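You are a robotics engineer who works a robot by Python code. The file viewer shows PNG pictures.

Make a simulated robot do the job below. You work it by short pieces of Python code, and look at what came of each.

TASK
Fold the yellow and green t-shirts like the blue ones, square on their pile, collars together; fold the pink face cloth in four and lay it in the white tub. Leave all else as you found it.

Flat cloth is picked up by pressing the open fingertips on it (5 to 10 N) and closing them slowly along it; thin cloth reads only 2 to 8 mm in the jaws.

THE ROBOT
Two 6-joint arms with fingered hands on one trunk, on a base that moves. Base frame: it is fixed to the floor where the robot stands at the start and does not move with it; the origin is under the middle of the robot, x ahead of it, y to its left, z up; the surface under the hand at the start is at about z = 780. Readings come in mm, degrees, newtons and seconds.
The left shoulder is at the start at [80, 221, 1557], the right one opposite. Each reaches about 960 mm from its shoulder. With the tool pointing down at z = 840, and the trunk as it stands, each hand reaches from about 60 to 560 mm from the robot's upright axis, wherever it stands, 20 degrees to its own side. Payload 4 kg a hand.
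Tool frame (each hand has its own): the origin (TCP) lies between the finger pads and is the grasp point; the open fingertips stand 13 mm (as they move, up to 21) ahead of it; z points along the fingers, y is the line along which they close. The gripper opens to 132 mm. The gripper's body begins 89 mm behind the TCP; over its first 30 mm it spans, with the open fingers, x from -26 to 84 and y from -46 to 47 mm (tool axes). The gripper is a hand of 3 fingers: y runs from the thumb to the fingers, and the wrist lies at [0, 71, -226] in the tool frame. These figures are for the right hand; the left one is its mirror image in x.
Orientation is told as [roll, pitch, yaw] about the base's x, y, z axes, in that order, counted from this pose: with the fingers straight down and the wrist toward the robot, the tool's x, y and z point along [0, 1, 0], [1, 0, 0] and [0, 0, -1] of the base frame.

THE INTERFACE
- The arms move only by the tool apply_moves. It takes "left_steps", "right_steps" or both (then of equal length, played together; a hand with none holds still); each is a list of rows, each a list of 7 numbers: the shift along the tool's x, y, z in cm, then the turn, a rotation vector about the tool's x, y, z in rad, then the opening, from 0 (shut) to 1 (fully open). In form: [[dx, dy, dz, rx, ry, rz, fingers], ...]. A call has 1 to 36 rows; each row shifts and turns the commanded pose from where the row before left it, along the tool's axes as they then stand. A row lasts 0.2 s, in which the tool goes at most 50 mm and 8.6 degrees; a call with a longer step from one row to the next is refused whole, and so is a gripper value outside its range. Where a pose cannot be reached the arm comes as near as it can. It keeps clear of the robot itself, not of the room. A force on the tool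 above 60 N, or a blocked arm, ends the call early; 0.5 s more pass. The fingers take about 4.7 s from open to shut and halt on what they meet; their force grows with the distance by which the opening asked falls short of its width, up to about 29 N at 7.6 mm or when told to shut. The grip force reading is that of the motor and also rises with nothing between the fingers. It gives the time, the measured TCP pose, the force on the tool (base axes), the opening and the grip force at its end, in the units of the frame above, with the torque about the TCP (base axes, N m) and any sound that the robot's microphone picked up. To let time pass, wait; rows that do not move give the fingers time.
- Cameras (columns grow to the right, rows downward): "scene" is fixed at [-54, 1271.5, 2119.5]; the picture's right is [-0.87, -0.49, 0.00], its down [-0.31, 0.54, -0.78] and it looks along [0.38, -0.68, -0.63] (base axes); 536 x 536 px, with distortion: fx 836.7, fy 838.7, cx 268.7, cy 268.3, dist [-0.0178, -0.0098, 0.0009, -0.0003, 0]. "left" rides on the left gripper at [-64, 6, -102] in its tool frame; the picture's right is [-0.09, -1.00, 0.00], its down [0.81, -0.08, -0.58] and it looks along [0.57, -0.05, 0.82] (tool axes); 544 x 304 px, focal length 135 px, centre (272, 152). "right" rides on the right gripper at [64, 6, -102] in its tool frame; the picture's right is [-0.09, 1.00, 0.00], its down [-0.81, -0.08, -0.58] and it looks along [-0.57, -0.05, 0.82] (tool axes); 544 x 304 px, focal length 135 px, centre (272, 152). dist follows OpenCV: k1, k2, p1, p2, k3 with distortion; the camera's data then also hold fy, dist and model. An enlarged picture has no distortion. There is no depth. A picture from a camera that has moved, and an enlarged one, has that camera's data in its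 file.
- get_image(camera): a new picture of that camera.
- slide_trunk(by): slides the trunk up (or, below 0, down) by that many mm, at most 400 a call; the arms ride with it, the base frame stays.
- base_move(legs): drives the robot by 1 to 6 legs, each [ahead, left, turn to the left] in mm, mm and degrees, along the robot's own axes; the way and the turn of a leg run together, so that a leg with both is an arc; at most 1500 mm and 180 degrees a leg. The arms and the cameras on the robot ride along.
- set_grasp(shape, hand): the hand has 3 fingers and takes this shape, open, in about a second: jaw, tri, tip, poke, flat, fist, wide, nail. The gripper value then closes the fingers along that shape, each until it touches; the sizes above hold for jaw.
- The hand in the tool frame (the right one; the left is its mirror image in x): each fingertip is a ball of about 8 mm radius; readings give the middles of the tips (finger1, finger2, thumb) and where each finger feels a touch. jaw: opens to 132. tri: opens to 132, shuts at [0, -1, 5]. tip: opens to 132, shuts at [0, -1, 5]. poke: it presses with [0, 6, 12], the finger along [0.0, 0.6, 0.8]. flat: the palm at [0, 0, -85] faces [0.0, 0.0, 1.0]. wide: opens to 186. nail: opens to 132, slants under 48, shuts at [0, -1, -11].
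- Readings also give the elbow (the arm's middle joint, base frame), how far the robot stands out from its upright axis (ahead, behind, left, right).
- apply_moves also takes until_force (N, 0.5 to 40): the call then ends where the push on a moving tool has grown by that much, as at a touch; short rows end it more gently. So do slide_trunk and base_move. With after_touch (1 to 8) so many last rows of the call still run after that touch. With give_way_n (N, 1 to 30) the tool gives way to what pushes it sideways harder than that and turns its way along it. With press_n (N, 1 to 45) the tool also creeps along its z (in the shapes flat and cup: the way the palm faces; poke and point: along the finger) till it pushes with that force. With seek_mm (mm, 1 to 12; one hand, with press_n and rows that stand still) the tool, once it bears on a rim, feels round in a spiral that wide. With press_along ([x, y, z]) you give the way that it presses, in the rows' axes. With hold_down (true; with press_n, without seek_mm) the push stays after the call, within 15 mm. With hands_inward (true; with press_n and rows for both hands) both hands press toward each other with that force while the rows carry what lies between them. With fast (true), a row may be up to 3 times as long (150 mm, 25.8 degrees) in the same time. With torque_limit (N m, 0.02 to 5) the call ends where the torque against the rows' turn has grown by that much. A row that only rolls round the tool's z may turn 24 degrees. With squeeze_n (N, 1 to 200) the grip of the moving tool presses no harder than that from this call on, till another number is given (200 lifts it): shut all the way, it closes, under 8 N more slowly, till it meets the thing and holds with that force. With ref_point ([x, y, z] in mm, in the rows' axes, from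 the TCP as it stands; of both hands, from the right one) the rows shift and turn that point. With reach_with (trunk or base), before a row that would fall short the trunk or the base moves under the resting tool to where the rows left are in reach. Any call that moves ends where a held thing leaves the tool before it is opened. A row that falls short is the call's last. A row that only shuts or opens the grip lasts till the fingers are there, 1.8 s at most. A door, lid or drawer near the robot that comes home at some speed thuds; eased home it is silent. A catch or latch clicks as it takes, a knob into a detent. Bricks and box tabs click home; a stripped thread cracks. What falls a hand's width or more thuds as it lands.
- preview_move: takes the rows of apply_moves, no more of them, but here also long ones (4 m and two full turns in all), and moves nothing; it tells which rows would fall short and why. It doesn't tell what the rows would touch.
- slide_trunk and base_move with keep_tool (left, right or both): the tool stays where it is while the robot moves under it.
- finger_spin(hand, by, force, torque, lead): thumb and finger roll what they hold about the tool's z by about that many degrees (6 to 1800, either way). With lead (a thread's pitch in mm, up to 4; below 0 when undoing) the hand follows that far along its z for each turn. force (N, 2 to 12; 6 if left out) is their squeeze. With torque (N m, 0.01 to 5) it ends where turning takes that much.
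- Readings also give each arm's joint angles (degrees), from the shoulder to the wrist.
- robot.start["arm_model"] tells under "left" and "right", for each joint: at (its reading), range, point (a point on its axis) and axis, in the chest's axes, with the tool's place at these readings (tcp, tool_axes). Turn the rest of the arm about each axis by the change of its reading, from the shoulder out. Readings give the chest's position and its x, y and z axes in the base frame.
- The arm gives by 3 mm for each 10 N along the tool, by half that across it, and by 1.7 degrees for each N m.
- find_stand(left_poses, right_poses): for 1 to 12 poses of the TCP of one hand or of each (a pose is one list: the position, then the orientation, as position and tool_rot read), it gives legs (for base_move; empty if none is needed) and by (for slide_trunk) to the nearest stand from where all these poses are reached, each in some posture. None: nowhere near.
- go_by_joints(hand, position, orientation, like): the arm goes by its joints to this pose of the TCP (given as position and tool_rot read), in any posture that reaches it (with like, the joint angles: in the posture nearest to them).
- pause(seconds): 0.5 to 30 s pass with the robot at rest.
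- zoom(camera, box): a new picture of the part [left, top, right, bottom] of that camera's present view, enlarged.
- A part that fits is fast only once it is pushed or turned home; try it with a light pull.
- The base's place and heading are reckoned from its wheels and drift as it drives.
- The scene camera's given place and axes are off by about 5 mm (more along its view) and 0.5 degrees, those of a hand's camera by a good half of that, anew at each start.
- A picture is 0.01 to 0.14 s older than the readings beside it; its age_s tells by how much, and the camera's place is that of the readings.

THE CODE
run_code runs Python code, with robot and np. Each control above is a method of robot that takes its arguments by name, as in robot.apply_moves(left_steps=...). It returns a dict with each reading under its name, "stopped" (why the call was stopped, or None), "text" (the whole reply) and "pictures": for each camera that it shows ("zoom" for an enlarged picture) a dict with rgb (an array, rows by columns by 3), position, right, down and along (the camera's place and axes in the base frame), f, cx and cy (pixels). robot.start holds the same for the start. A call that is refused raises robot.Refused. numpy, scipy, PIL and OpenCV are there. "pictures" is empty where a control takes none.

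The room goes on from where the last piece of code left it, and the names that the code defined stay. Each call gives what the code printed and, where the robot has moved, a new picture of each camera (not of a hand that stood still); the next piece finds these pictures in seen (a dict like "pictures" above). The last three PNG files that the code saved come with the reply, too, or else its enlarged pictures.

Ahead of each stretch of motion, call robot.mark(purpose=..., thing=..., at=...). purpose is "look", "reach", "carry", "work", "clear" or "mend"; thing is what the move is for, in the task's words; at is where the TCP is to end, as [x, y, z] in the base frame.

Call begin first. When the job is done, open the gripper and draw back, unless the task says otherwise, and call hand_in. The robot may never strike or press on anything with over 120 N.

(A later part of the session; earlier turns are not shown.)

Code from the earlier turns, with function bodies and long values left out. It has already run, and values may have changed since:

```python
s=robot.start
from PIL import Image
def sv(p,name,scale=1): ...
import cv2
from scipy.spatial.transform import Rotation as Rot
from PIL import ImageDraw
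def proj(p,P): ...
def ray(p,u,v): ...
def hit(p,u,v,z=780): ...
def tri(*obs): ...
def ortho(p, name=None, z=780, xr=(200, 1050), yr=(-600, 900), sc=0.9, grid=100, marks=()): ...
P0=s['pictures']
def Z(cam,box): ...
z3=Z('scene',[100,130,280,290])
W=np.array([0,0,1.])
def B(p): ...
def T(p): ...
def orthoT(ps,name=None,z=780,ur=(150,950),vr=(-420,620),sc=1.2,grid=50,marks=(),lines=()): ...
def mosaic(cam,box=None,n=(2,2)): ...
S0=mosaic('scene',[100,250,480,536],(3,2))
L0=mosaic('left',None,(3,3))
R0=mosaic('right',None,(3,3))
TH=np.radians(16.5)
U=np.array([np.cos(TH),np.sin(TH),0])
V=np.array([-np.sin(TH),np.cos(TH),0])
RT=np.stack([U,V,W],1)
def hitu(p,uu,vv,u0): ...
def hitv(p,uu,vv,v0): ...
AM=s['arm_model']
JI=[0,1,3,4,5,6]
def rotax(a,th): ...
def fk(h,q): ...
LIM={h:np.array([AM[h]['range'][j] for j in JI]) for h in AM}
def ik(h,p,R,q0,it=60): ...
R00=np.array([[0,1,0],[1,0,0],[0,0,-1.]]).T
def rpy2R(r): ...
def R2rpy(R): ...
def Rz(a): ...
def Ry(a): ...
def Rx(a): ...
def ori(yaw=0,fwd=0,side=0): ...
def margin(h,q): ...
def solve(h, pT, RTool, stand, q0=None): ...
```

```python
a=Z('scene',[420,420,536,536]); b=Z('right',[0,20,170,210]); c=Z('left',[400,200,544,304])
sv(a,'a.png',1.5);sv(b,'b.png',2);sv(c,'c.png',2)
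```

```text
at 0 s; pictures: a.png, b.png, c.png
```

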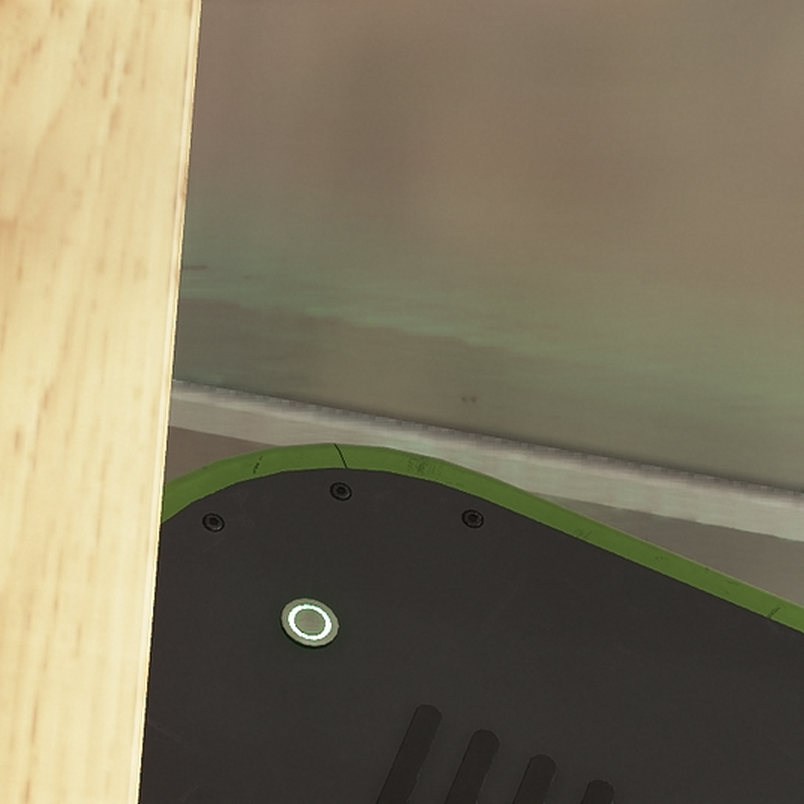

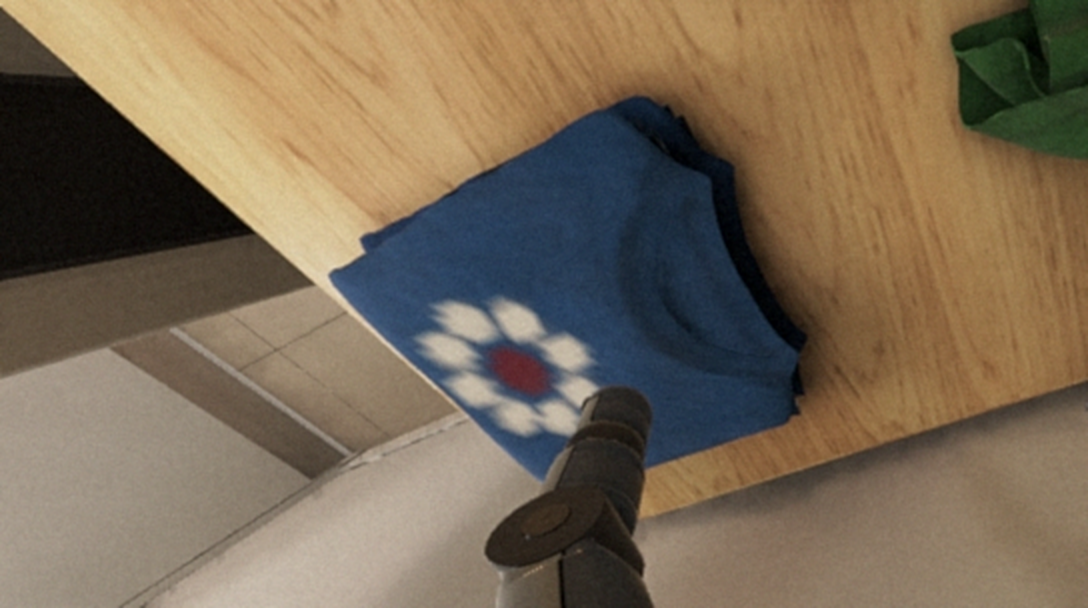

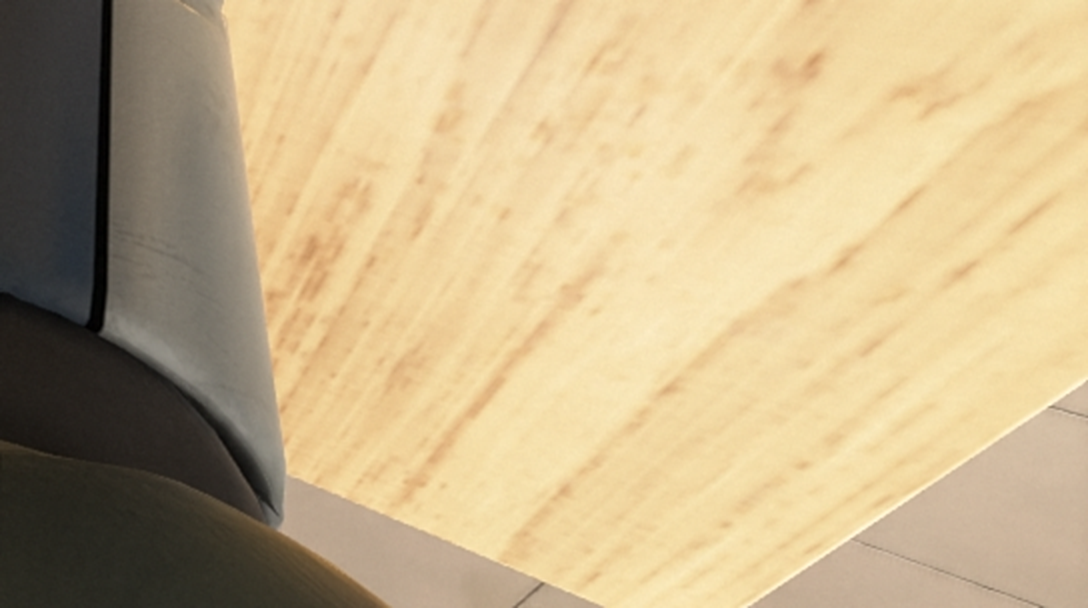

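```python
from scipy.spatial.transform import Slerp
from scipy.interpolate import PchipInterpolator
ST={'r':s}
OFF=np.zeros(3)   # true table pos = T(reading)+OFF  (odometry correction)
def upd(r):
    m=dict(ST['r']);m.update({k:v for k,v in r.items()});ST['r']=m;return r
def cur(h):
    r=ST['r'];return T(r[h+'_position'])+OFF,RT.T@rpy2R(r[h+'_tool_rot'])
def curq(h): return np.array(ST['r'][h+'_joint angles'])[JI]
def stand_now():
    r=ST['r'];x,y,hd=r['robot x, y, heading'];p=T([x,y,0])+OFF;return (p[0],p[1],hd-np.degrees(TH),r['chest position'][2])
OPEN={'left':1.0,'right':1.0}
def boxd(p,lo,hi):
    return np.linalg.norm(np.maximum(np.maximum(np.array(lo)-p,p-np.array(hi)),0),axis=-1)
def spheres(h,p,R,pts):
    sx=1 if h=='right' else -1
    S=[(pts[2]+(pts[4]-pts[2])*t,50) for t in np.linspace(0.1,0.9,7)]+[(pts[2],65),(pts[4],58)]
    S+=[(pts[1]+(pts[2]-pts[1])*t,60) for t in (0.3,0.6)]
    S+=[(p+R@np.array(c),r) for c,r in (([0,40,-185],42),([0,5,-125],48),([sx*66,6,-106],22),([0,0,-60],28))]
    return np.array([c for c,r in S]),np.array([r for c,r in S])
OBS={'shelf':([668,-400,1092],[930,900,1118]),'tray':([680,40,1118],[930,520,1160]),'tub':([685,-160,1118],[930,50,1185]),'wallR':([-900,-900,0],[1000,-392,3000]),'wallB':([912,-900,0],[1200,900,3000]),'table':([203,-380,740],[905,515,780])}
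def clear(h,p,R,pts):
    C,r=spheres(h,p,R,pts)
    d={k:float((boxd(C,*b)-r).min()) for k,b in OBS.items()}
    k=min(d,key=d.get);return d[k],k
def interp(start,wps,n=None,step=35,ang=7.0,ease=True):
    # wps: list of (pos,R,open); returns param curve function and cumulative cost
    Ps=np.array([start[0]]+[w[0] for w in wps],float);Rs=Rot.from_matrix([start[1]]+[w[1] for w in wps]);Os=np.array([start[2]]+[w[2] for w in wps],float)
    c=np.array([max(np.linalg.norm(Ps[i+1]-Ps[i])/step,np.degrees((Rs[i+1]*Rs[i].inv()).magnitude())/ang,0.3) for i in range(len(wps))])
    return Ps,Rs,Os,c
def plan(L=None,R=None,step=35,ang=7.0,starts=None,ease=True,nmin=1):
    H={h:w for h,w in (('left',L),('right',R)) if w}
    I={h:interp(starts[h] if starts else cur(h)+(OPEN[h],),w,step=step,ang=ang) for h,w in H.items()}
    same=len({len(w) for w in H.values()})==1
    if same:
        c=np.max([I[h][3] for h in I],0);cs={h:c for h in I}
    else: cs={h:I[h][3] for h in I}
    tot=max(c.sum() for c in cs.values())
    n=max(nmin,int(np.ceil(tot+(1 if ease and tot>2 else 0))))
    while True:
        t=np.arange(n+1)/n
        if ease and n>=4:
            w=np.ones(n);w[0]=w[-1]=0.5;t=np.r_[0,np.cumsum(w)]/w.sum()
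        t=np.clip(t,0,1);out={};ok=True
        for h,(Ps,Rs,Os,_) in I.items():
            k=np.r_[0,np.cumsum(cs[h])]/cs[h].sum();k[-1]=1
            P=PchipInterpolator(k,Ps)(t);RR=Slerp(k,Rs)(t);O=np.interp(t,k,Os)
            out[h]=(P,RR.as_matrix(),O)
            if np.linalg.norm(np.diff(P,axis=0),axis=1).max()>min(48,step*1.35) and step<=48 or (step<=48 and np.degrees((RR[1:]*RR[:-1].inv()).magnitude()).max()>8.4): ok=False
        if ok: return out
        n+=1
def check(pl,stand=None,q0=None,verbose=True):
    stand=stand or stand_now();res={};SP={}
    for h,(P,R,O) in pl.items():
        q=(q0[h] if q0 else curq(h));worst=(1e9,'',0);me=0;mm=1e9;mj=0;SP[h]=[]
        for i in range(len(P)):
            qn,e,pts=solve(h,P[i],R[i],stand,q)
            if q is not None and i>0: mj=max(mj,np.abs(qn-q).max())
            q=qn;me=max(me,e);mm=min(mm,margin(h,q));d,k=clear(h,P[i],R[i],pts)
            SP[h].append(spheres(h,P[i],R[i],pts))
            if d<worst[0]:worst=(round(d),k,i)
        res[h]=dict(n=len(P)-1,err=round(me,1),margin=round(mm),jump=round(mj),clear=worst,q=np.round(q))
        if verbose: print(h,res[h])
    if len(SP)==2:
        dd=min((np.linalg.norm(a[0][:,None]-b[0][None],axis=-1)-a[1][:,None]-b[1][None]).min() for a,b in zip(SP['left'],SP['right']))
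        res['arms']=round(dd)
        if verbose: print('arm-arm',round(dd))
    return res
def rows(pl):
    out={}
    for h,(P,R,O) in pl.items():
        out[h+'_steps']=[[*map(float,R[i].T@(P[i+1]-P[i])/10),*map(float,Rot.from_matrix(R[i].T@R[i+1]).as_rotvec()),float(np.clip(O[i+1],0,1))] for i in range(len(P)-1)]
    return out
def show(r=None):
    r=ST['r']
    for h in ('left','right'):
        p,R=cur(h);print(h,np.round(p,1),'z',np.round(R[:,2],2),'y',np.round(R[:,1],2),'F',r[h+'_wrist_force'],'gap',r[h+'_finger_gap'],'gf',r[h+'_gripper_force'],'q',np.round(curq(h)))
    print('stand',np.round(stand_now(),1),'t',r['time_s'],'stopped',r['stopped'])
def run(pl,**kw):
    rw=rows(pl);n=len(next(iter(rw.values())))
    k=int(np.ceil(n/36));m=int(np.ceil(n/k))
    for i in range(0,n,m):
        r=upd(robot.apply_moves(**{a:b[i:i+m] for a,b in rw.items()},**kw))
        for a,b in rw.items(): OPEN[a[:-6]]=b[i:i+m][-1][6]
        if r['stopped']: print('STOP',r['stopped']);break
    return r
def mark(purpose,thing,p): robot.mark(purpose=purpose,thing=thing,at=[float(x) for x in np.round(B(np.array(p,float)-OFF))])
def arc(p0,u1,h,yaw,f0,f1,o=0,n=6,v1=None,zend=800):
    out=[]
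    for t in np.arange(1,n+1)/n:
        a=np.pi*t;u=(p0[0]+u1)/2-(u1-p0[0])/2*np.cos(a)
        out.append(([u,p0[1]+((v1-p0[1])*t if v1 is not None else 0),p0[2]+(zend-p0[2])*t+h*np.sin(a)],ori(yaw,f0+(f1-f0)*t),o))
    return out
for st in ((40,140,0,1480),(40,140,0,1400),(60,140,0,1350)):
    print(st,'near')
    pr=[315,140,793];pl_=[395,440,793]
    pl=plan(arc(pl_,520,50,90,0,-30),arc(pr,600,110,-90,0,-30),starts={'left':(pl_,ori(90),0),'right':(pr,ori(-90),0)})
    check(pl,st,{'left':None,'right':None})
    print('far')
    pr=[785,140,793];pl_=[703,440,793]
    pl=plan(arc(pl_,575,50,90,15,60),arc(pr,495,110,-90,25,60),starts={'left':(pl_,ori(90,15),0),'right':(pr,ori(-90,25),0)})
    check(pl,st,{'left':None,'right':None})
```

```text
(40, 140, 0, 1480) near
left {'n': 13, 'err': np.float64(1.5), 'margin': 2, 'jump': 16, 'clear': (30, 'shelf', 11), 'q': array([ 16.,  40.,  15.,  31., -94.,  76.])}
right {'n': 13, 'err': np.float64(63.6), 'margin': 19, 'jump': 28, 'clear': (-39, 'shelf', 10), 'q': array([-14.,  41.,  22.,  43., -83., 102.])}
arm-arm 220
far
left {'n': 13, 'err': np.float64(0.2), 'margin': 14, 'jump': 16, 'clear': (22, 'table', 13), 'q': array([ 30.,  -4.,  66.,  76., -66.,  -1.])}
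right {'n': 13, 'err': np.float64(48.9), 'margin': 19, 'jump': 58, 'clear': (-4, 'shelf', 3), 'q': array([-40., -13.,  75., 145.,  -7., -36.])}
arm-arm 218
(40, 140, 0, 1400) near
left {'n': 13, 'err': np.float64(58.6), 'margin': 0, 'jump': 8, 'clear': (30, 'shelf', 11), 'q': array([  16.,   27.,   55.,   35., -115.,   91.])}
right {'n': 13, 'err': np.float64(14.7), 'margin': 11, 'jump': 26, 'clear': (-39, 'shelf', 10), 'q': array([-14.,  45.,  25.,  45., -88., 106.])}
arm-arm 208
far
left {'n': 13, 'err': np.float64(0.0), 'margin': 30, 'jump': 9, 'clear': (22, 'table', 13), 'q': array([ 30., -10.,  87.,  70., -71.,  14.])}
right {'n': 13, 'err': np.float64(0.1), 'margin': 26, 'jump': 16, 'clear': (-4, 'shelf', 3), 'q': array([-40., -19.,  95.,  24.,  -9.,  85.])}
arm-arm 218
(60, 140, 0, 1350) near
left {'n': 13, 'err': np.float64(111.7), 'margin': 0, 'jump': 7, 'clear': (26, 'shelf', 11), 'q': array([  17.,   22.,   71.,   38., -115.,   98.])}
right {'n': 13, 'err': np.float64(0.1), 'margin': 6, 'jump': 14, 'clear': (-39, 'shelf', 10), 'q': array([-15.,  37.,  45.,  46., -97., 116.])}
arm-arm 187
far
left {'n': 13, 'err': np.float64(0.0), 'margin': 22, 'jump': 9, 'clear': (22, 'table', 13), 'q': array([ 32., -14., 100.,  68., -76.,  21.])}
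right {'n': 13, 'err': np.float64(0.1), 'margin': 28, 'jump': 11, 'clear': (-4, 'shelf', 3), 'q': array([-43., -24., 107.,   3., -16., 108.])}
arm-arm 216
at 0 s; pictures: none, as the robot has not moved
```

```python
for st in ((20,140,0,1480),(40,140,0,1480),(40,140,5,1460),(40,140,8,1480)):
    print(st,'near')
    pr=[245,140,793];pl_=[325,440,793]
    pl=plan(arc(pl_,450,50,90,0,-30),arc(pr,530,100,-90,0,-30),starts={'left':(pl_,ori(90),0),'right':(pr,ori(-90),0)})
    check(pl,st,{'left':None,'right':None})
    print('far')
    pr=[715,140,793];pl_=[633,440,793]
    pl=plan(arc(pl_,505,50,90,5,60),arc(pr,425,100,-90,20,60),starts={'left':(pl_,ori(90,5),0),'right':(pr,ori(-90,20),0)})
    check(pl,st,{'left':None,'right':None})
orthoT([P0['scene']]+S0,'a.png',ur=(250,850),vr=(-20,520),sc=1.8,grid=20);orthoT([P0['left']]+L0,'b.png',ur=(250,850),vr=(-20,520),sc=1.8,grid=20)
```

```text
(20, 140, 0, 1480) near
left {'n': 12, 'err': np.float64(4.1), 'margin': 0, 'jump': 11, 'clear': (44, 'table', 12), 'q': array([  18.,   23.,   47.,   31., -107.,   82.])}
right {'n': 12, 'err': np.float64(26.0), 'margin': 15, 'jump': 33, 'clear': (15, 'shelf', 10), 'q': array([-16.,  39.,  22.,  46., -81., 101.])}
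arm-arm 211
far
left {'n': 12, 'err': np.float64(0.2), 'margin': 32, 'jump': 14, 'clear': (22, 'table', 12), 'q': array([ 36., -10.,  72.,  74., -71.,  -2.])}
right {'n': 12, 'err': np.float64(14.9), 'margin': 24, 'jump': 68, 'clear': (22, 'table', 12), 'q': array([-49., -18.,  79.,  37.,   8.,  76.])}
arm-arm 216
(40, 140, 0, 1480) near
left {'n': 12, 'err': np.float64(10.5), 'margin': 0, 'jump': 10, 'clear': (44, 'table', 12), 'q': array([  19.,   18.,   54.,   31., -110.,   83.])}
right {'n': 12, 'err': np.float64(10.9), 'margin': 0, 'jump': 32, 'clear': (15, 'shelf', 10), 'q': array([-16.,  48.,   2.,  49., -73.,  92.])}
arm-arm 199
far
left {'n': 12, 'err': np.float64(0.1), 'margin': 31, 'jump': 12, 'clear': (22, 'table', 12), 'q': array([ 38., -12.,  74.,  73., -73.,  -3.])}
right {'n': 12, 'err': np.float64(312.1), 'margin': 0, 'jump': 90, 'clear': (22, 'table', 12), 'q': array([ -67.,  -18.,   76., -108.,  -22.,  172.])}
arm-arm 210
(40, 140, 5, 1460) near
left {'n': 12, 'err': np.float64(19.8), 'margin': 0, 'jump': 9, 'clear': (44, 'table', 12), 'q': array([  12.,   20.,   55.,   32., -111.,   86.])}
right {'n': 12, 'err': np.float64(0.2), 'margin': 18, 'jump': 17, 'clear': (15, 'shelf', 10), 'q': array([-11.,  30.,  39.,  46., -87., 107.])}
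arm-arm 209
far
left {'n': 12, 'err': np.float64(0.1), 'margin': 30, 'jump': 12, 'clear': (22, 'table', 12), 'q': array([ 30., -12.,  78.,  73., -71.,   2.])}
right {'n': 12, 'err': np.float64(253.5), 'margin': 0, 'jump': 68, 'clear': (22, 'table', 12), 'q': array([-62., -23.,  85., -98., -21., 172.])}
arm-arm 216
(40, 140, 8, 1480) near
left {'n': 12, 'err': np.float64(0.0), 'margin': 1, 'jump': 11, 'clear': (44, 'table', 12), 'q': array([   9.,   25.,   44.,   32., -106.,   83.])}
right {'n': 12, 'err': np.float64(0.2), 'margin': 20, 'jump': 18, 'clear': (15, 'shelf', 10), 'q': array([ -8.,  29.,  36.,  47., -84., 104.])}
arm-arm 218
far
left {'n': 12, 'err': np.float64(0.1), 'margin': 26, 'jump': 15, 'clear': (22, 'table', 12), 'q': array([ 25.,  -9.,  72.,  75., -69.,  -2.])}
right {'n': 12, 'err': np.float64(301.4), 'margin': 0, 'jump': 69, 'clear': (22, 'table', 12), 'q': array([ -65.,  -21.,   79., -103.,  -28.,  172.])}
arm-arm 216
at 0 s; pictures: a.png, b.png
```

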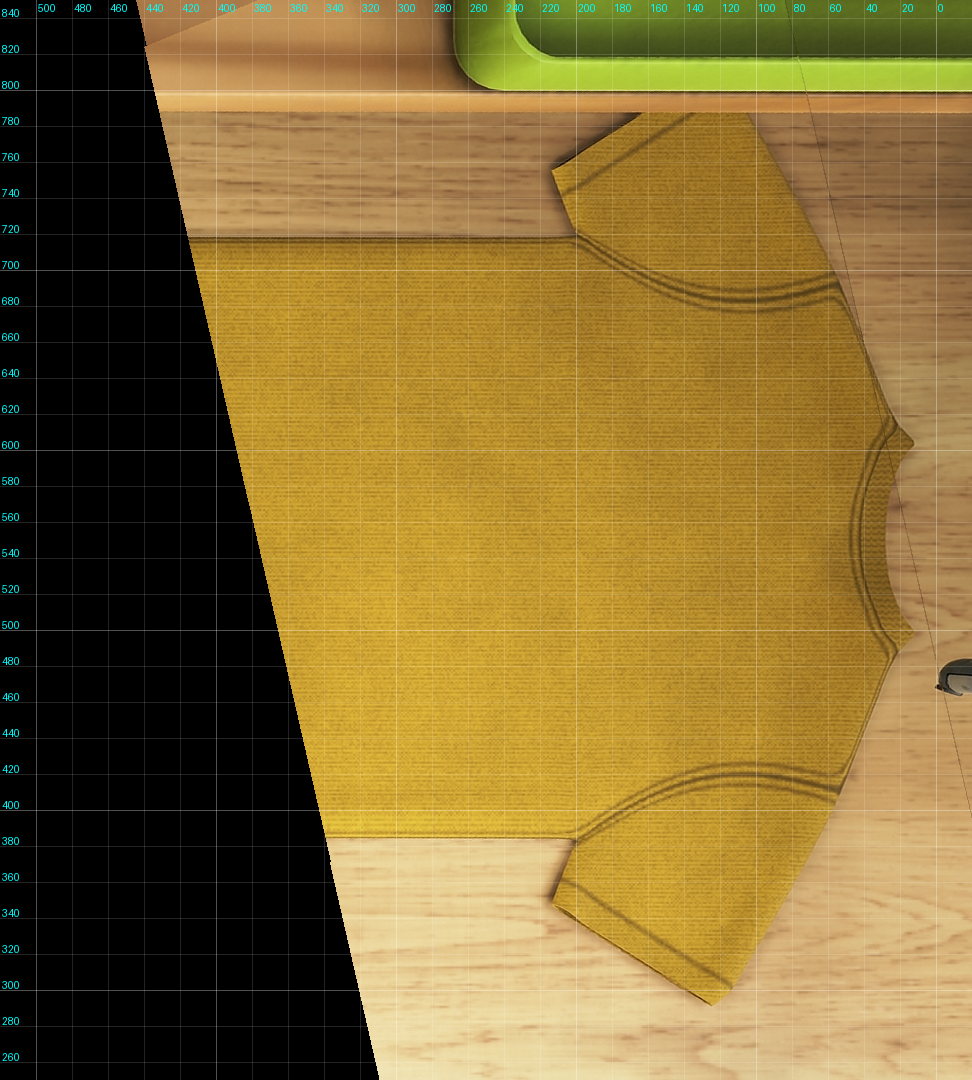

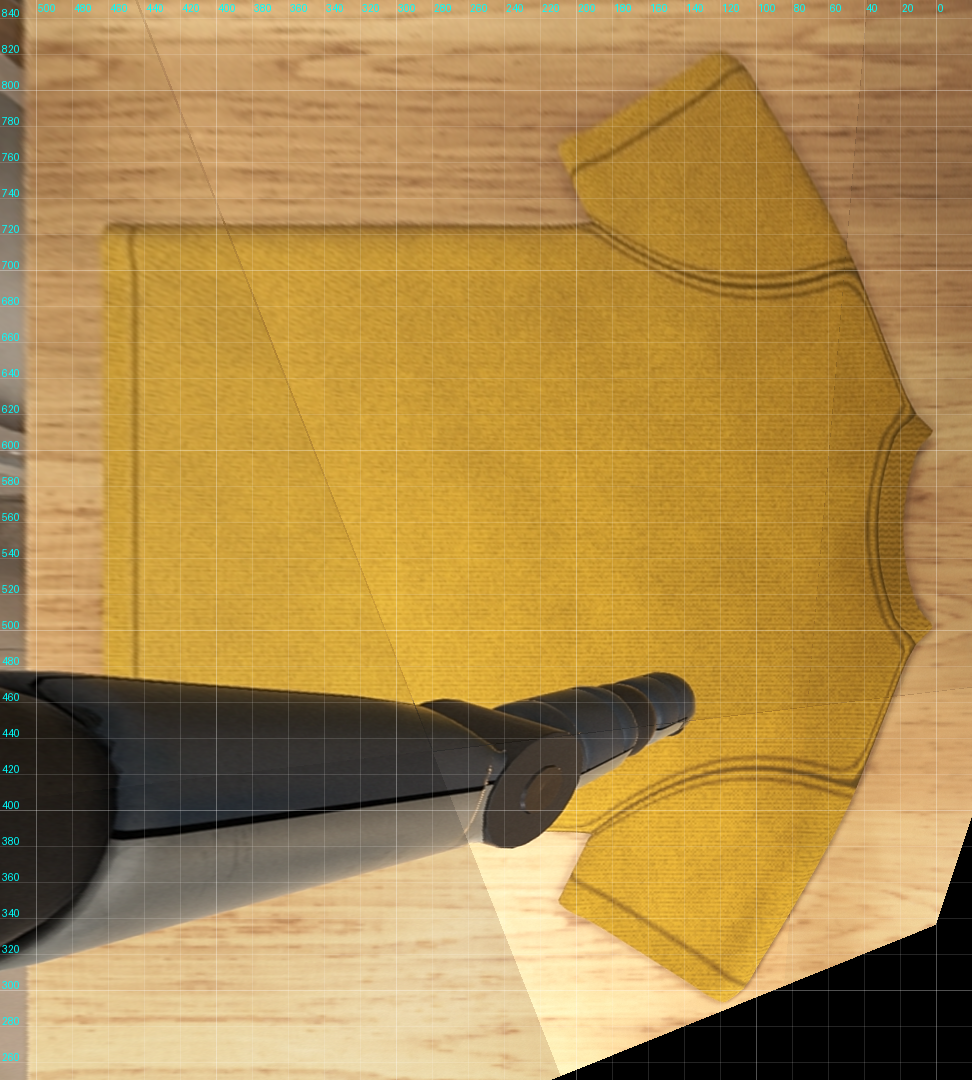

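```python
def rel(pT,R,new,old):
    # pose that, after the stand changes from old to new, lands on (pT,R)
    Rn=Rz(new[2]);Ro=Rz(old[2])
    p=Ro@Rn.T@(np.array(pT,float)-np.array([new[0],new[1],new[3]]))+np.array([old[0],old[1],old[3]])
    return p,Ro@Rn.T@R
def leg_to(new,old=None):
    old=old or stand_now()
    d=Rz(old[2]).T@np.array([new[0]-old[0],new[1]-old[1],0]);th=np.radians(new[2]-old[2])
    if abs(th)>1e-3:
        A=np.array([[np.sin(th),-(1-np.cos(th))],[1-np.cos(th),np.sin(th)]])/th;d=np.linalg.solve(A,d[:2])
    return [float(d[0]),float(d[1]),float(np.degrees(th))]
new=(40,140,6,1470);old=stand_now();print(old)
pr=[245,150,793]
pl=plan(None,arc(pr,530,100,-121,0,-30),starts={'right':(pr,ori(-121),0)});check(pl,new,{'right':None})
pR,RR_=rel([323,150,870],ori(-121),new,old);pL,RL_=rel([398,425,870],ori(90),new,old)
print(pR,pL,leg_to(new))
pl=plan([(pL,RL_,0.33)],[(pR,RR_,0.33)]);check(pl)
print(robot.preview_move(**rows(pl))['text'])
```

```text
(np.float64(0.5327967178123091), np.float64(-1.7222449470062122), np.float64(-16.3), 1556.6)
right {'n': 12, 'err': np.float64(286.9), 'margin': 0, 'jump': 18, 'clear': (8, 'shelf', 11), 'q': array([ -13.,   31.,   39.,   36.,  -69., -172.])}
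[266.16170862 -99.85624091 956.6       ] [439.90288137 126.11721968 956.6       ] [26.754950119242505, 145.61016474031754, 22.3]
left {'n': 20, 'err': np.float64(0.1), 'margin': 1, 'jump': 4, 'clear': (137, 'shelf', 8), 'q': array([  17.,   -8.,  105.,   39., -110.,   76.])}
right {'n': 20, 'err': np.float64(24.7), 'margin': 0, 'jump': 13, 'clear': (25, 'shelf', 0), 'q': array([-42., -26., 118.,   9., -54., 167.])}
arm-arm 161
right hand would fall short: row 1, 2, 3, 4, 5, 6, 7, 8, 9, 10, 11, 12, 13, 14, 15 (row 1: joint 5 at its end (1 is at the shoulder); short by 7.0 mm and 2.0 degrees; another posture of the arm reaches the last pose; with reach_with the robot looks for a place from which the rows are in reach)
left fingertips at the last pose, as now bent (base frame): [[404.0, 318.0, 952.0], [381.0, 320.0, 952.0], [377.0, 171.0, 953.0]]
right fingertips at the last pose, as now bent (base frame): [[248.0, -87.0, 952.0], [228.0, -73.0, 952.0], [327.0, 39.0, 953.0]]
at 0 s; pictures: scene
```

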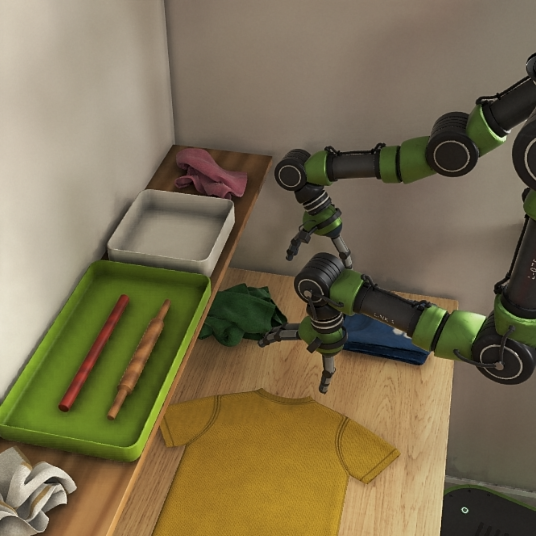

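```python
for yw in (-105,-112):
  pR,RR_=rel([324,148,870],ori(yw),new,old)
  c=cur('right');mR=((c[0]+pR)/2+[0,0,0],Rz(-16)@ori(-45,18),0.7)
  c=cur('left');mL=((c[0]+pL)/2,Rz(-16)@ori(45,20),0.7)
  pl=plan([mL,(pL,RL_,0.33)],[mR,(pR,RR_,0.33)]);rs=check(pl)
  pr=[254,148,793]
  p2=plan(None,[(pr,ori(yw),0)]+arc(pr,530,100,yw,0,-25),starts={'right':([324,148,793],ori(yw),0)});check(p2,new,{'right':rs['right']['q']})
print(robot.preview_move(**rows(pl))['text'])
```

```text
left {'n': 18, 'err': np.float64(0.1), 'margin': 4, 'jump': 5, 'clear': (137, 'shelf', 0), 'q': array([  17.,   -8.,  105.,   39., -110.,   76.])}
right {'n': 18, 'err': np.float64(25.2), 'margin': 0, 'jump': 14, 'clear': (25, 'shelf', 0), 'q': array([-37., -25., 118.,  23., -60., 142.])}
arm-arm 153
right {'n': 14, 'err': np.float64(0.1), 'margin': 19, 'jump': 13, 'clear': (33, 'shelf', 13), 'q': array([-12.,  21.,  55.,  41., -78., 122.])}
left {'n': 19, 'err': np.float64(0.1), 'margin': 4, 'jump': 5, 'clear': (137, 'shelf', 0), 'q': array([  17.,   -8.,  105.,   39., -110.,   76.])}
right {'n': 19, 'err': np.float64(25.5), 'margin': 0, 'jump': 14, 'clear': (25, 'shelf', 0), 'q': array([-39., -25., 118.,  18., -57., 152.])}
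arm-arm 153
right {'n': 14, 'err': np.float64(0.2), 'margin': 5, 'jump': 13, 'clear': (37, 'shelf', 13), 'q': array([-13.,  19.,  58.,  38., -75., 129.])}
right hand would fall short: row 1, 2, 3, 4, 5, 6, 7, 8, 9, 10, 11, 12, 13, 14, 15, 17 (row 1: joint 5 at its end (1 is at the shoulder); short by 12.0 mm and 3.0 degrees; another posture of the arm reaches the last pose; with reach_with the robot looks for a place from which the rows are in reach)
left fingertips at the last pose, as now bent (base frame): [[404.0, 318.0, 953.0], [380.0, 320.0, 953.0], [377.0, 171.0, 953.0]]
right fingertips at the last pose, as now bent (base frame): [[259.0, -94.0, 952.0], [238.0, -82.0, 952.0], [318.0, 44.0, 953.0]]
at 0 s; pictures: scene
```

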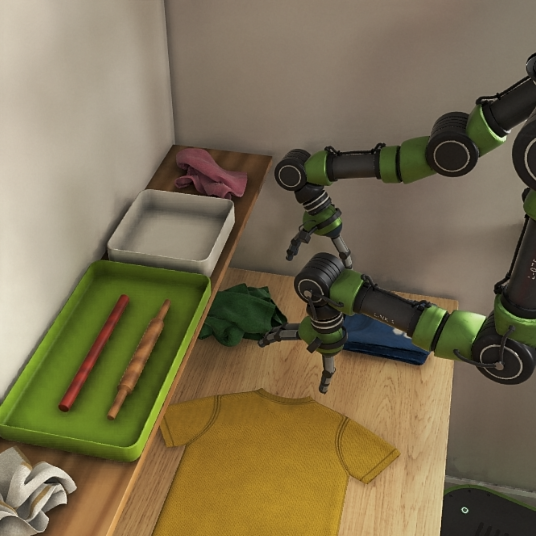

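```python
yw=-105
pR,RR_=rel([324,148,870],ori(yw),new,old)
c=cur('right');w1=(c[0]*0.88+pR*0.12,Rz(-16)@ori(-6,14),0.9);w2=(c[0]*0.5+pR*0.5,Rz(-16)@ori(-50,22),0.7)
c=cur('left');l1=(c[0]*0.85+pL*0.15,Rz(-16)@ori(12,28),0.9);l2=(c[0]*0.5+pL*0.5,Rz(-16)@ori(45,20),0.7)
pl=plan([l1,l2,(pL,RL_,0.33)],[w1,w2,(pR,RR_,0.33)]);rs=check(pl)
t=robot.preview_move(**rows(pl))['text'];print(t)
if 'fall short' not in t or 'no row' in t:
    mark('reach','yellow t-shirt',[324,148,870])
    r=run(pl);show();print(r['text'])
```

```text
left {'n': 19, 'err': np.float64(0.1), 'margin': 4, 'jump': 5, 'clear': (137, 'shelf', 0), 'q': array([  17.,   -8.,  105.,   39., -110.,   76.])}
right {'n': 19, 'err': np.float64(10.5), 'margin': 0, 'jump': 16, 'clear': (25, 'shelf', 0), 'q': array([-37., -25., 118.,  23., -60., 142.])}
arm-arm 152
right hand would fall short: row 1, 2, 3, 4, 5, 6, 7, 8, 9, 10, 11, 12, 13, 14, 15, 16, 17, 18 (row 1: joint 5 at its end (1 is at the shoulder); short by 8.0 mm and 3.0 degrees; another posture of the arm reaches the last pose; with reach_with the robot looks for a place from which the rows are in reach)
left fingertips at the last pose, as now bent (base frame): [[404.0, 318.0, 952.0], [381.0, 320.0, 952.0], [378.0, 171.0, 953.0]]
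right fingertips at the last pose, as now bent (base frame): [[268.0, -96.0, 952.0], [245.0, -88.0, 952.0], [310.0, 47.0, 953.0]]
at 0 s; pictures: scene
```

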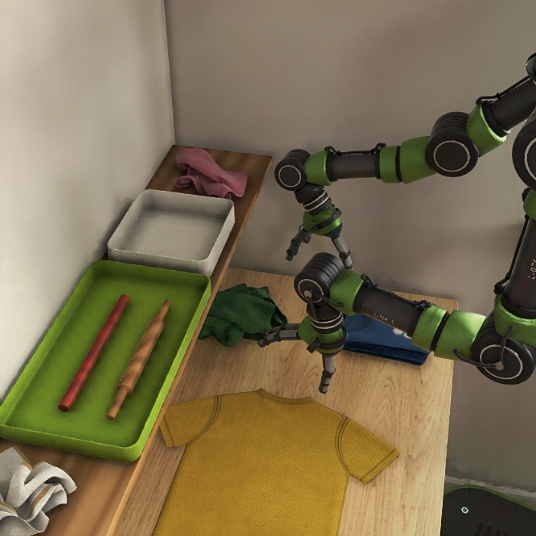

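```python
def fkT(h,q,stand):
    Rb=Rz(stand[2]);o=np.array([stand[0],stand[1],stand[3]])+Rb@np.array([3,0,0])
    p,R,pts,_=fk(h,q);return Rb@p+o,Rb@Rot.from_matrix(R).as_matrix()
def solveq(h,p,R,st,qp):
    q,e,_=solve(h,p,R,st,qp)
    if e>1:
        q2,e2,_=solve(h,p,R,st,None)
        if e2<e: q,e=q2,e2
    if e>1: print('IK fail',h,np.round(p),round(e,1))
    return q
def jplan(L=None,R=None,step=40,ang=7.5,nmin=2):
    st=stand_now();H={h:w for h,w in (('left',L),('right',R)) if w};D={}
    for h,w in H.items():
        c=cur(h);qs=[solveq(h,c[0],c[1],st,curq(h))]
        for x in w: qs.append(solveq(h,x[0],x[1],st,x[3] if len(x)>3 else qs[-1]))
        qs=np.array(qs);k=np.r_[0,np.cumsum(np.maximum(np.abs(np.diff(qs,axis=0)).max(1),2))];k/=k[-1]
        f=PchipInterpolator(k,qs);tt=np.linspace(0,1,121);F=[fkT(h,f(t),st) for t in tt]
        P=np.array([a for a,b in F]);RR=Rot.from_matrix([b for a,b in F])
        P=P+np.outer(1-tt,c[0]-P[0])+np.outer(tt,np.array(w[-1][0])-P[-1])
        e0=(Rot.from_matrix(c[1])*RR[0].inv()).as_rotvec();e1=(Rot.from_matrix(w[-1][1])*RR[-1].inv()).as_rotvec()
        RR=Rot.from_rotvec(np.outer(1-tt,e0)+np.outer(tt,e1))*RR
        cost=np.r_[0,np.cumsum(np.maximum(np.maximum(np.linalg.norm(np.diff(P,axis=0),axis=1)/step,np.degrees((RR[1:]*RR[:-1].inv()).magnitude())/ang),1e-4))]
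        D[h]=(P,RR,np.interp(tt,k,[OPEN[h]]+[x[2] for x in w]),cost)
    n=max(nmin,int(np.ceil(max(d[3][-1] for d in D.values())))+1)
    w=np.ones(n);w[0]=w[-1]=0.5;t=np.clip(np.r_[0,np.cumsum(w)]/w.sum(),0,1);out={}
    for h,(P,RR,O,cost) in D.items():
        k=cost/cost[-1]
        out[h]=(np.stack([np.interp(t,k,P[:,i]) for i in range(3)],1),Slerp(k,RR)(t).as_matrix(),np.interp(t,k,O))
    return out
def pv(pl):
    rw=rows(pl);n=len(next(iter(rw.values())))
    t=robot.preview_move(**{a:b[:36] for a,b in rw.items()})['text']
    bad='would fall short' in t
    print([l for l in t.split('\n') if 'fingertips at' not in l]);return not bad
pl=jplan([(pL,RL_,0.33)],[(pR,RR_,0.33)]);check(pl)
print(np.round(pl['right'][0][::2]),np.round(pl['left'][0][::3]))
if pv(pl) and pl['right'][0][:,2].min()>850:
    mark('reach','yellow t-shirt',[324,148,870])
    r=run(pl);show();print(r['text'])
```

```text
left {'n': 18, 'err': np.float64(0.1), 'margin': 5, 'jump': 5, 'clear': (137, 'shelf', 0), 'q': array([  17.,   -8.,  105.,   39., -110.,   76.])}
right {'n': 18, 'err': np.float64(0.2), 'margin': 0, 'jump': 8, 'clear': (25, 'shelf', 0), 'q': array([-37., -25., 118.,  23., -60., 142.])}
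arm-arm 157
[[ 534. -254.  943.]
 [ 529. -246.  921.]
 [ 515. -235.  901.]
 [ 491. -221.  889.]
 [ 459. -206.  884.]
 [ 421. -188.  886.]
 [ 379. -168.  894.]
 [ 336. -145.  909.]
 [ 295. -121.  933.]
 [ 266. -102.  957.]] [[526.  75. 945.]
 [523.  87. 945.]
 [514. 102. 945.]
 [500. 114. 945.]
 [482. 123. 947.]
 [460. 127. 950.]
 [440. 126. 957.]]
['every row is in reach']
left [438.8 126.2 956.9] z [ 0. -0. -1.] y [ 0.38  0.92 -0.  ] F [0.8, -0.2, 0.2] gap 43.2 gf 0.0 q [  17.   -9.  105.   39. -110.   76.]
right [ 265.4 -102.7  956.9] z [-0. -0. -1.] y [-0.61 -0.8   0.  ] F [-0.3, -0.5, -0.2] gap 43.5 gf 0.1 q [-37. -25. 118.  24. -60. 142.]
stand [ 5.0000e-01 -1.7000e+00 -1.6300e+01  1.5566e+03] t 5.0 stopped None
time_s: 5.0
left_position: [384.9, 245.6, 956.9]
left_tool_rot: [-0.1, 0.1, 83.9]
left_wrist_force: [0.8, -0.2, 0.2]
left_moment: [0.07, 0.14, -0.01]
left_finger_gap: 43.2
left_gripper_force: 0.0
left_shape: jaw
left_fingertips: [[-12.0, 29.7, 4.8], [11.3, 30.2, 5.4], [0.3, -30.9, 3.6]]
left_joint angles: [17.0, -8.7, 0.0, 105.4, 39.1, -109.8, 76.2]
left_elbow: [62.0, 215.0, 1180.0]
right_position: [283.6, -23.1, 956.9]
right_tool_rot: [0.0, -0.1, -110.8]
right_wrist_force: [-0.3, -0.5, -0.2]
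right_moment: [0.11, -0.02, -0.01]
right_finger_gap: 43.5
right_gripper_force: 0.1
right_shape: jaw
right_fingertips: [[12.1, 29.7, 5.0], [-12.2, 29.9, 3.9], [0.9, -30.4, 4.6]]
right_joint angles: [-36.6, -24.8, 0.0, 118.2, 23.5, -60.4, 141.7]
right_elbow: [-18.9, -294.0, 1200.0]
left joints allow a turn about the tool's z of: [10.0, -90.0]
right joints allow a turn about the tool's z of: [20.0, -80.0]
trunk travel left (down, up): [-809.0, 31.0]
robot x, y, heading: [1.0, -1.5, 0.2]
stands out: [480.0, 290.0, 380.0, 370.0]
chest position: [1.5, 0.3, 1556.6]
chest axes: [[1.0, 0.0, -0.0009], [0.0, 1.0, -0.0002], [0.0009, 0.0002, 1.0]]
at 5 s; pictures: scene, right, left
```

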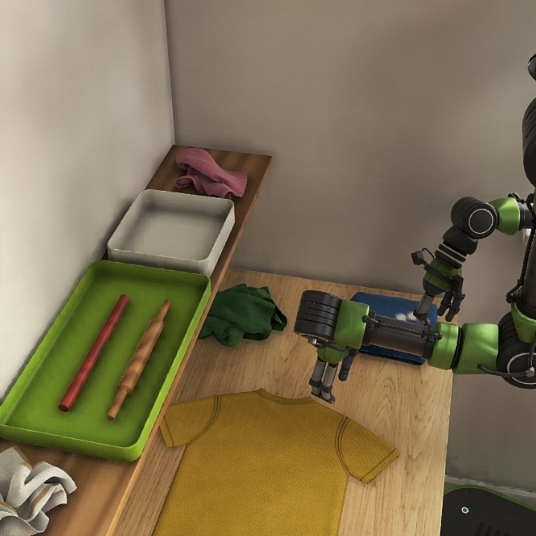

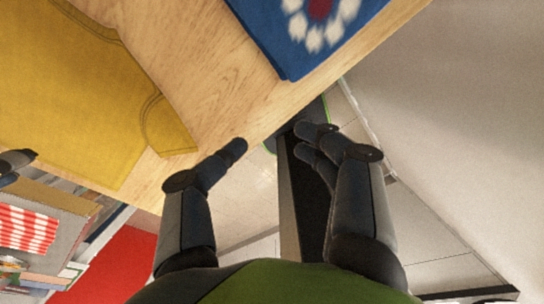

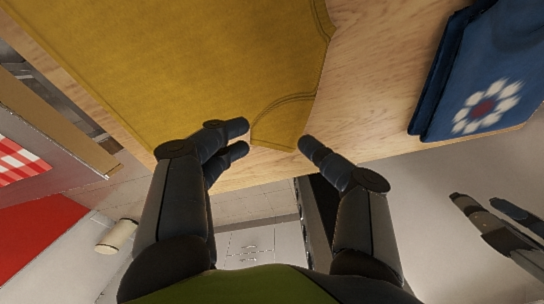

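```python
P1=dict(seen)
L1=mosaic('left',None,(3,3));R1=mosaic('right',None,(3,3));S1=mosaic('scene',[100,250,480,536],(3,2))
def redc(p,box):
    im=p['rgb'].astype(float)[box[1]:box[3],box[0]:box[2]];m=(im[...,0]>1.45*im[...,1])&(im[...,0]>1.2*im[...,2])&(im[...,1]<70)
    y,x=np.nonzero(m);return x.mean()+box[0]+.5,y.mean()+box[1]+.5,m.sum()
a=redc(P0['right'],[148,122,176,150]);b=redc(P1['left'],[468,98,496,122]);print(a,b)
X,e=tri((P0['right'],*a[:2]),(P1['left'],*b[:2]));print(T(X),e)
orthoT([P1['left']]+L1,'a.png',ur=(150,650),vr=(-400,600));orthoT([P1['right']]+R1,'b.png',ur=(150,650),vr=(-400,600))
sv(Z('scene',[335,275,455,385]),'c.png',2)
```

```text
(np.float64(162.5), np.float64(135.95774647887325), np.int64(142)) (np.float64(482.15895953757223), np.float64(109.03179190751445), np.int64(173))
[ 317.27265474 -230.64875007  816.22460767] [0.49746097653925625, 0.4974609765393828]
at 5 s; pictures: a.png, b.png, c.png
```

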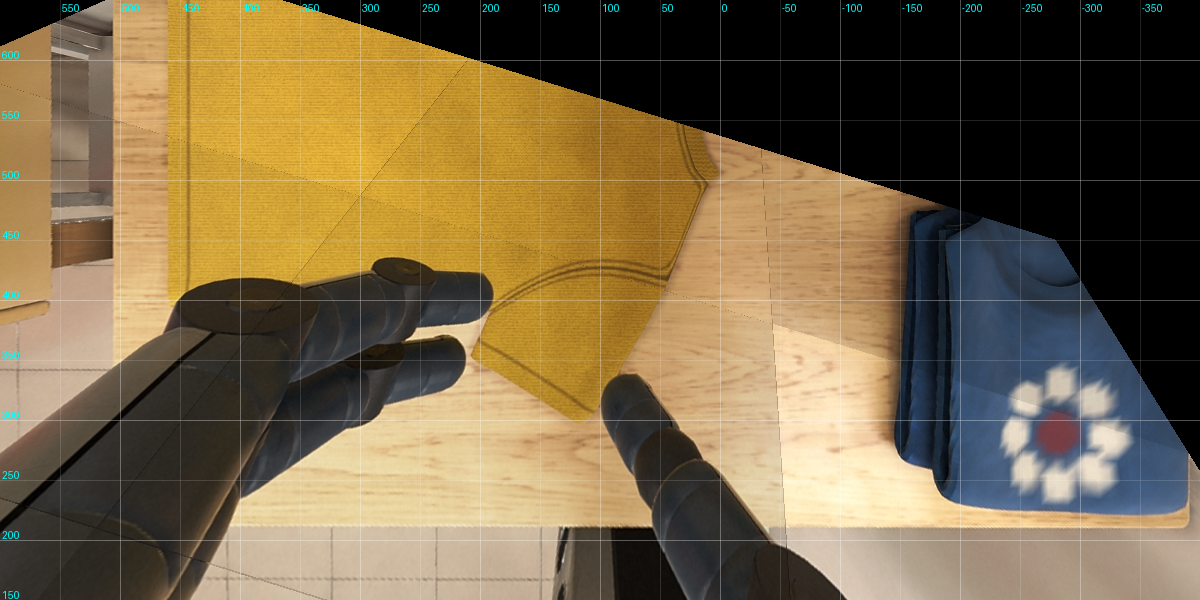

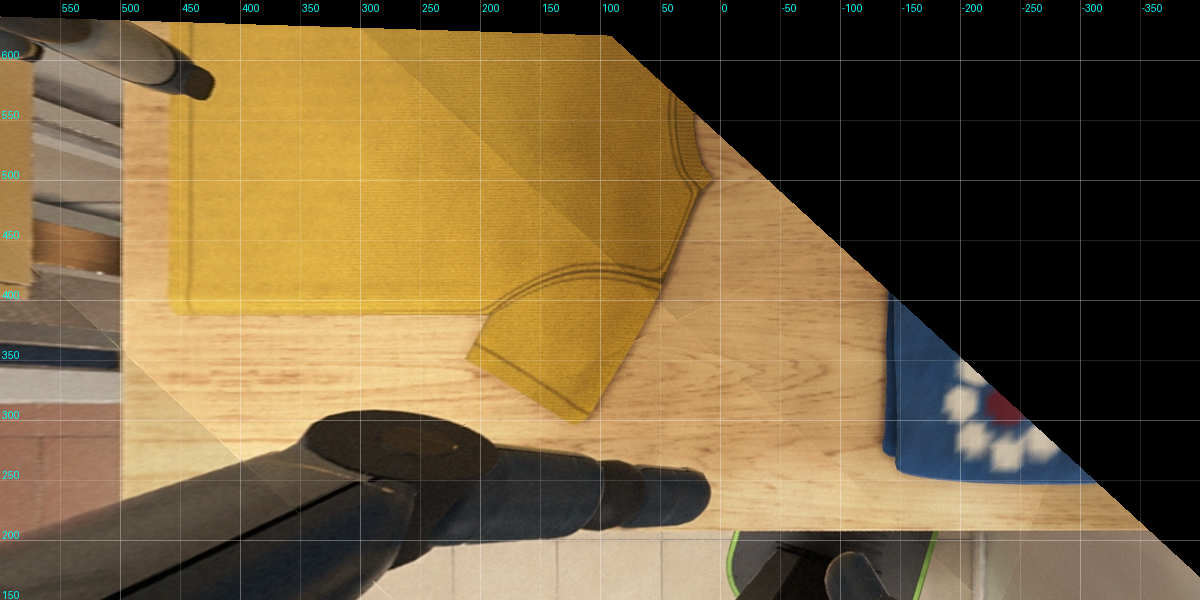

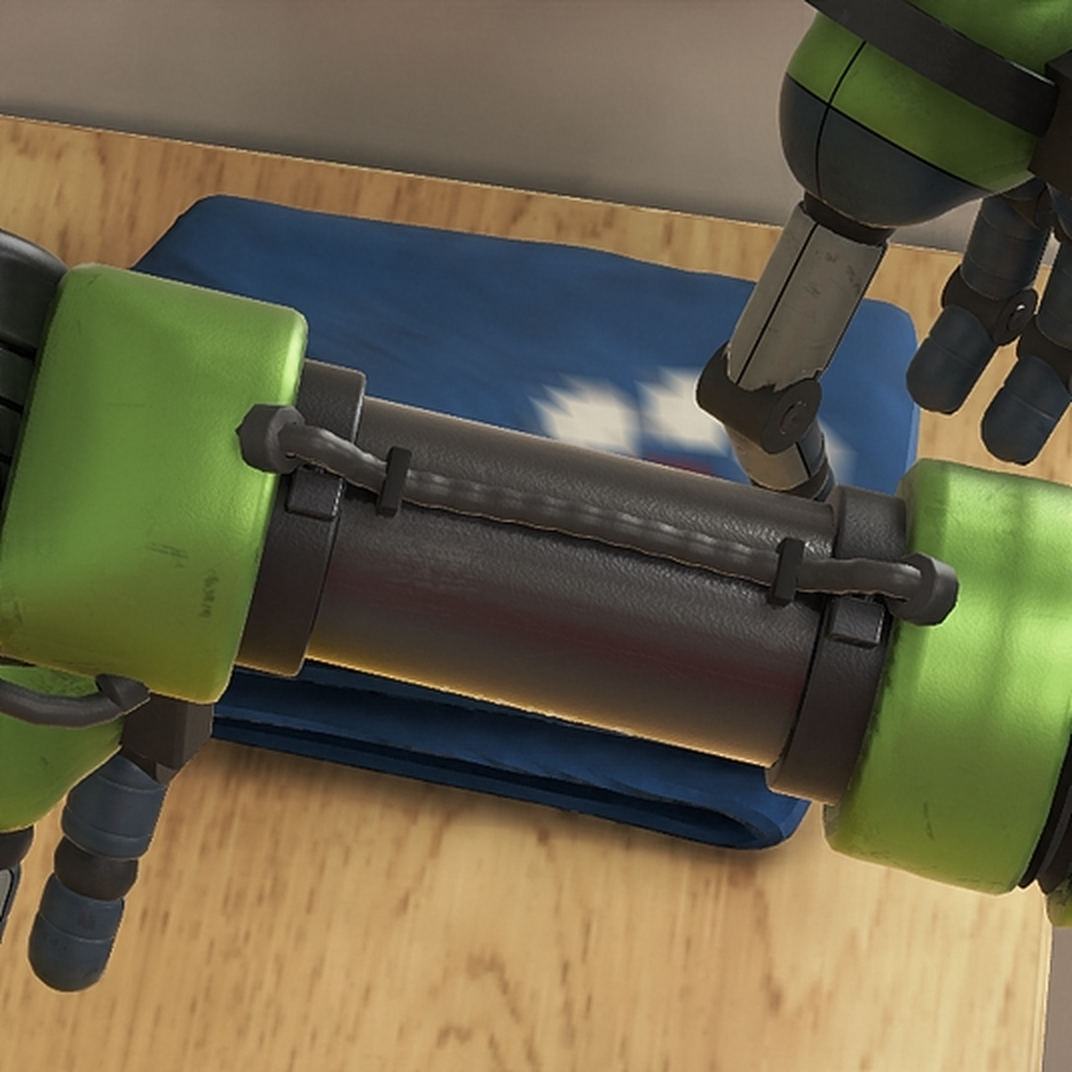

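```python
for (a,b) in (((296,180),(278,140)),((308,176),(288,132)),((333,178),(322,102))):
    pa=P1['left'];pb=P1['right']
    d1=ray(pa,*a)[:2];d2=ray(pb,*b)[:2];t=np.linalg.solve(np.stack([d1,-d2],1),(pb['position']-pa['position'])[:2]);print(pa['position'][:2]+t[0]*d1)
mark('reach','yellow t-shirt',[324,148,870])
r=upd(robot.base_move(legs=[leg_to(new)]));show()
```

```text
[-102.15083534  119.16697617]
[-117.63250266   41.24731763]
[-2733.11896369 -1677.33568552]
left [392.9 426.  956.5] z [ 0. -0. -1.] y [-0.01  1.   -0.  ] F [0.6, -0.1, 0.2] gap 43.5 gf 0.1 q [  17.   -9.  105.   39. -110.   76.]
right [321.5 147.6 957.1] z [-0. -0. -1.] y [-0.25 -0.97  0.  ] F [-1.0, -0.5, 0.4] gap 43.5 gf 0.1 q [-37. -25. 118.  23. -60. 142.]
stand [  38.7  140.5    6.4 1556.6] t 7.2 stopped None
at 7 s; pictures: scene, right, left
```

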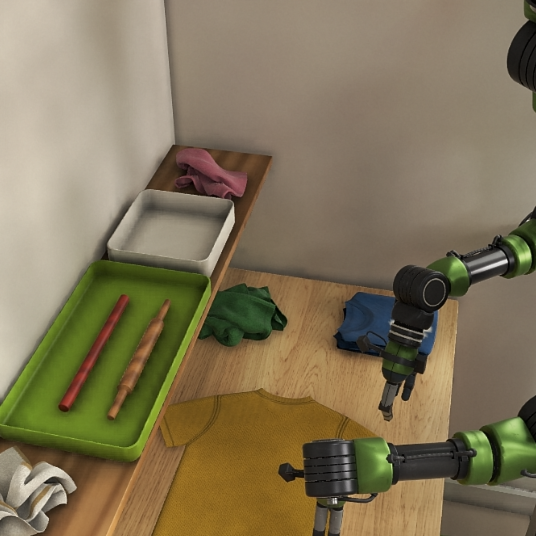

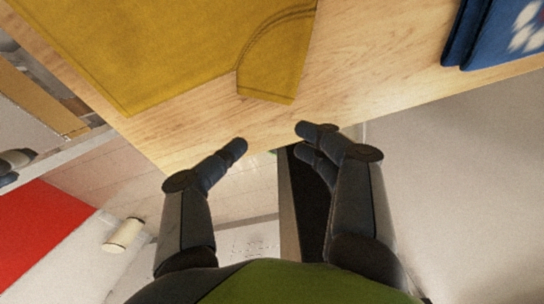

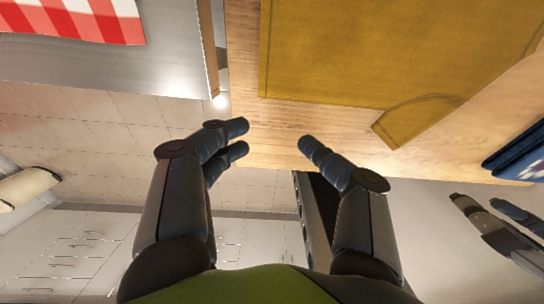

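```python
r=upd(robot.slide_trunk(by=-87));show()
def look(cams=('left','right'),ur=(180,700),vr=(-100,560),sc=1.7,grid=20,z=780,marks=(),lines=()):
    out={}
    for c,nm in zip(cams,('a.png','b.png','c.png')):
        if c=='scene': ps=[robot.get_image(camera='scene')['pictures']['scene']]+mosaic('scene',[100,250,480,536],(3,2))
        else: ps=[robot.get_image(camera=c)['pictures'][c]]+mosaic(c,None,(3,3))
        if c!='scene':
            for p in ps: p['position']=np.array(p['position'])+B(OFF)
        out[c]=ps;orthoT(ps,nm,z=z,ur=ur,vr=vr,sc=sc,grid=grid,marks=marks,lines=lines)
    return out
K=look(ur=(180,560),sc=2)
```

```text
left [392.6 424.7 870.9] z [ 0. -0. -1.] y [-0.01  1.   -0.  ] F [0.4, 0.1, 0.5] gap 43.5 gf 0.0 q [  17.   -9.  106.   39. -110.   76.]
right [321.8 146.5 870.7] z [ 0.  0. -1.] y [-0.25 -0.97  0.  ] F [-0.2, -0.6, 0.4] gap 43.5 gf 0.0 q [-37. -25. 118.  23. -60. 142.]
stand [  38.7  140.3    6.4 1469.3] t 8.8 stopped None
at 9 s; pictures: scene, right, left, a.png, b.png
```

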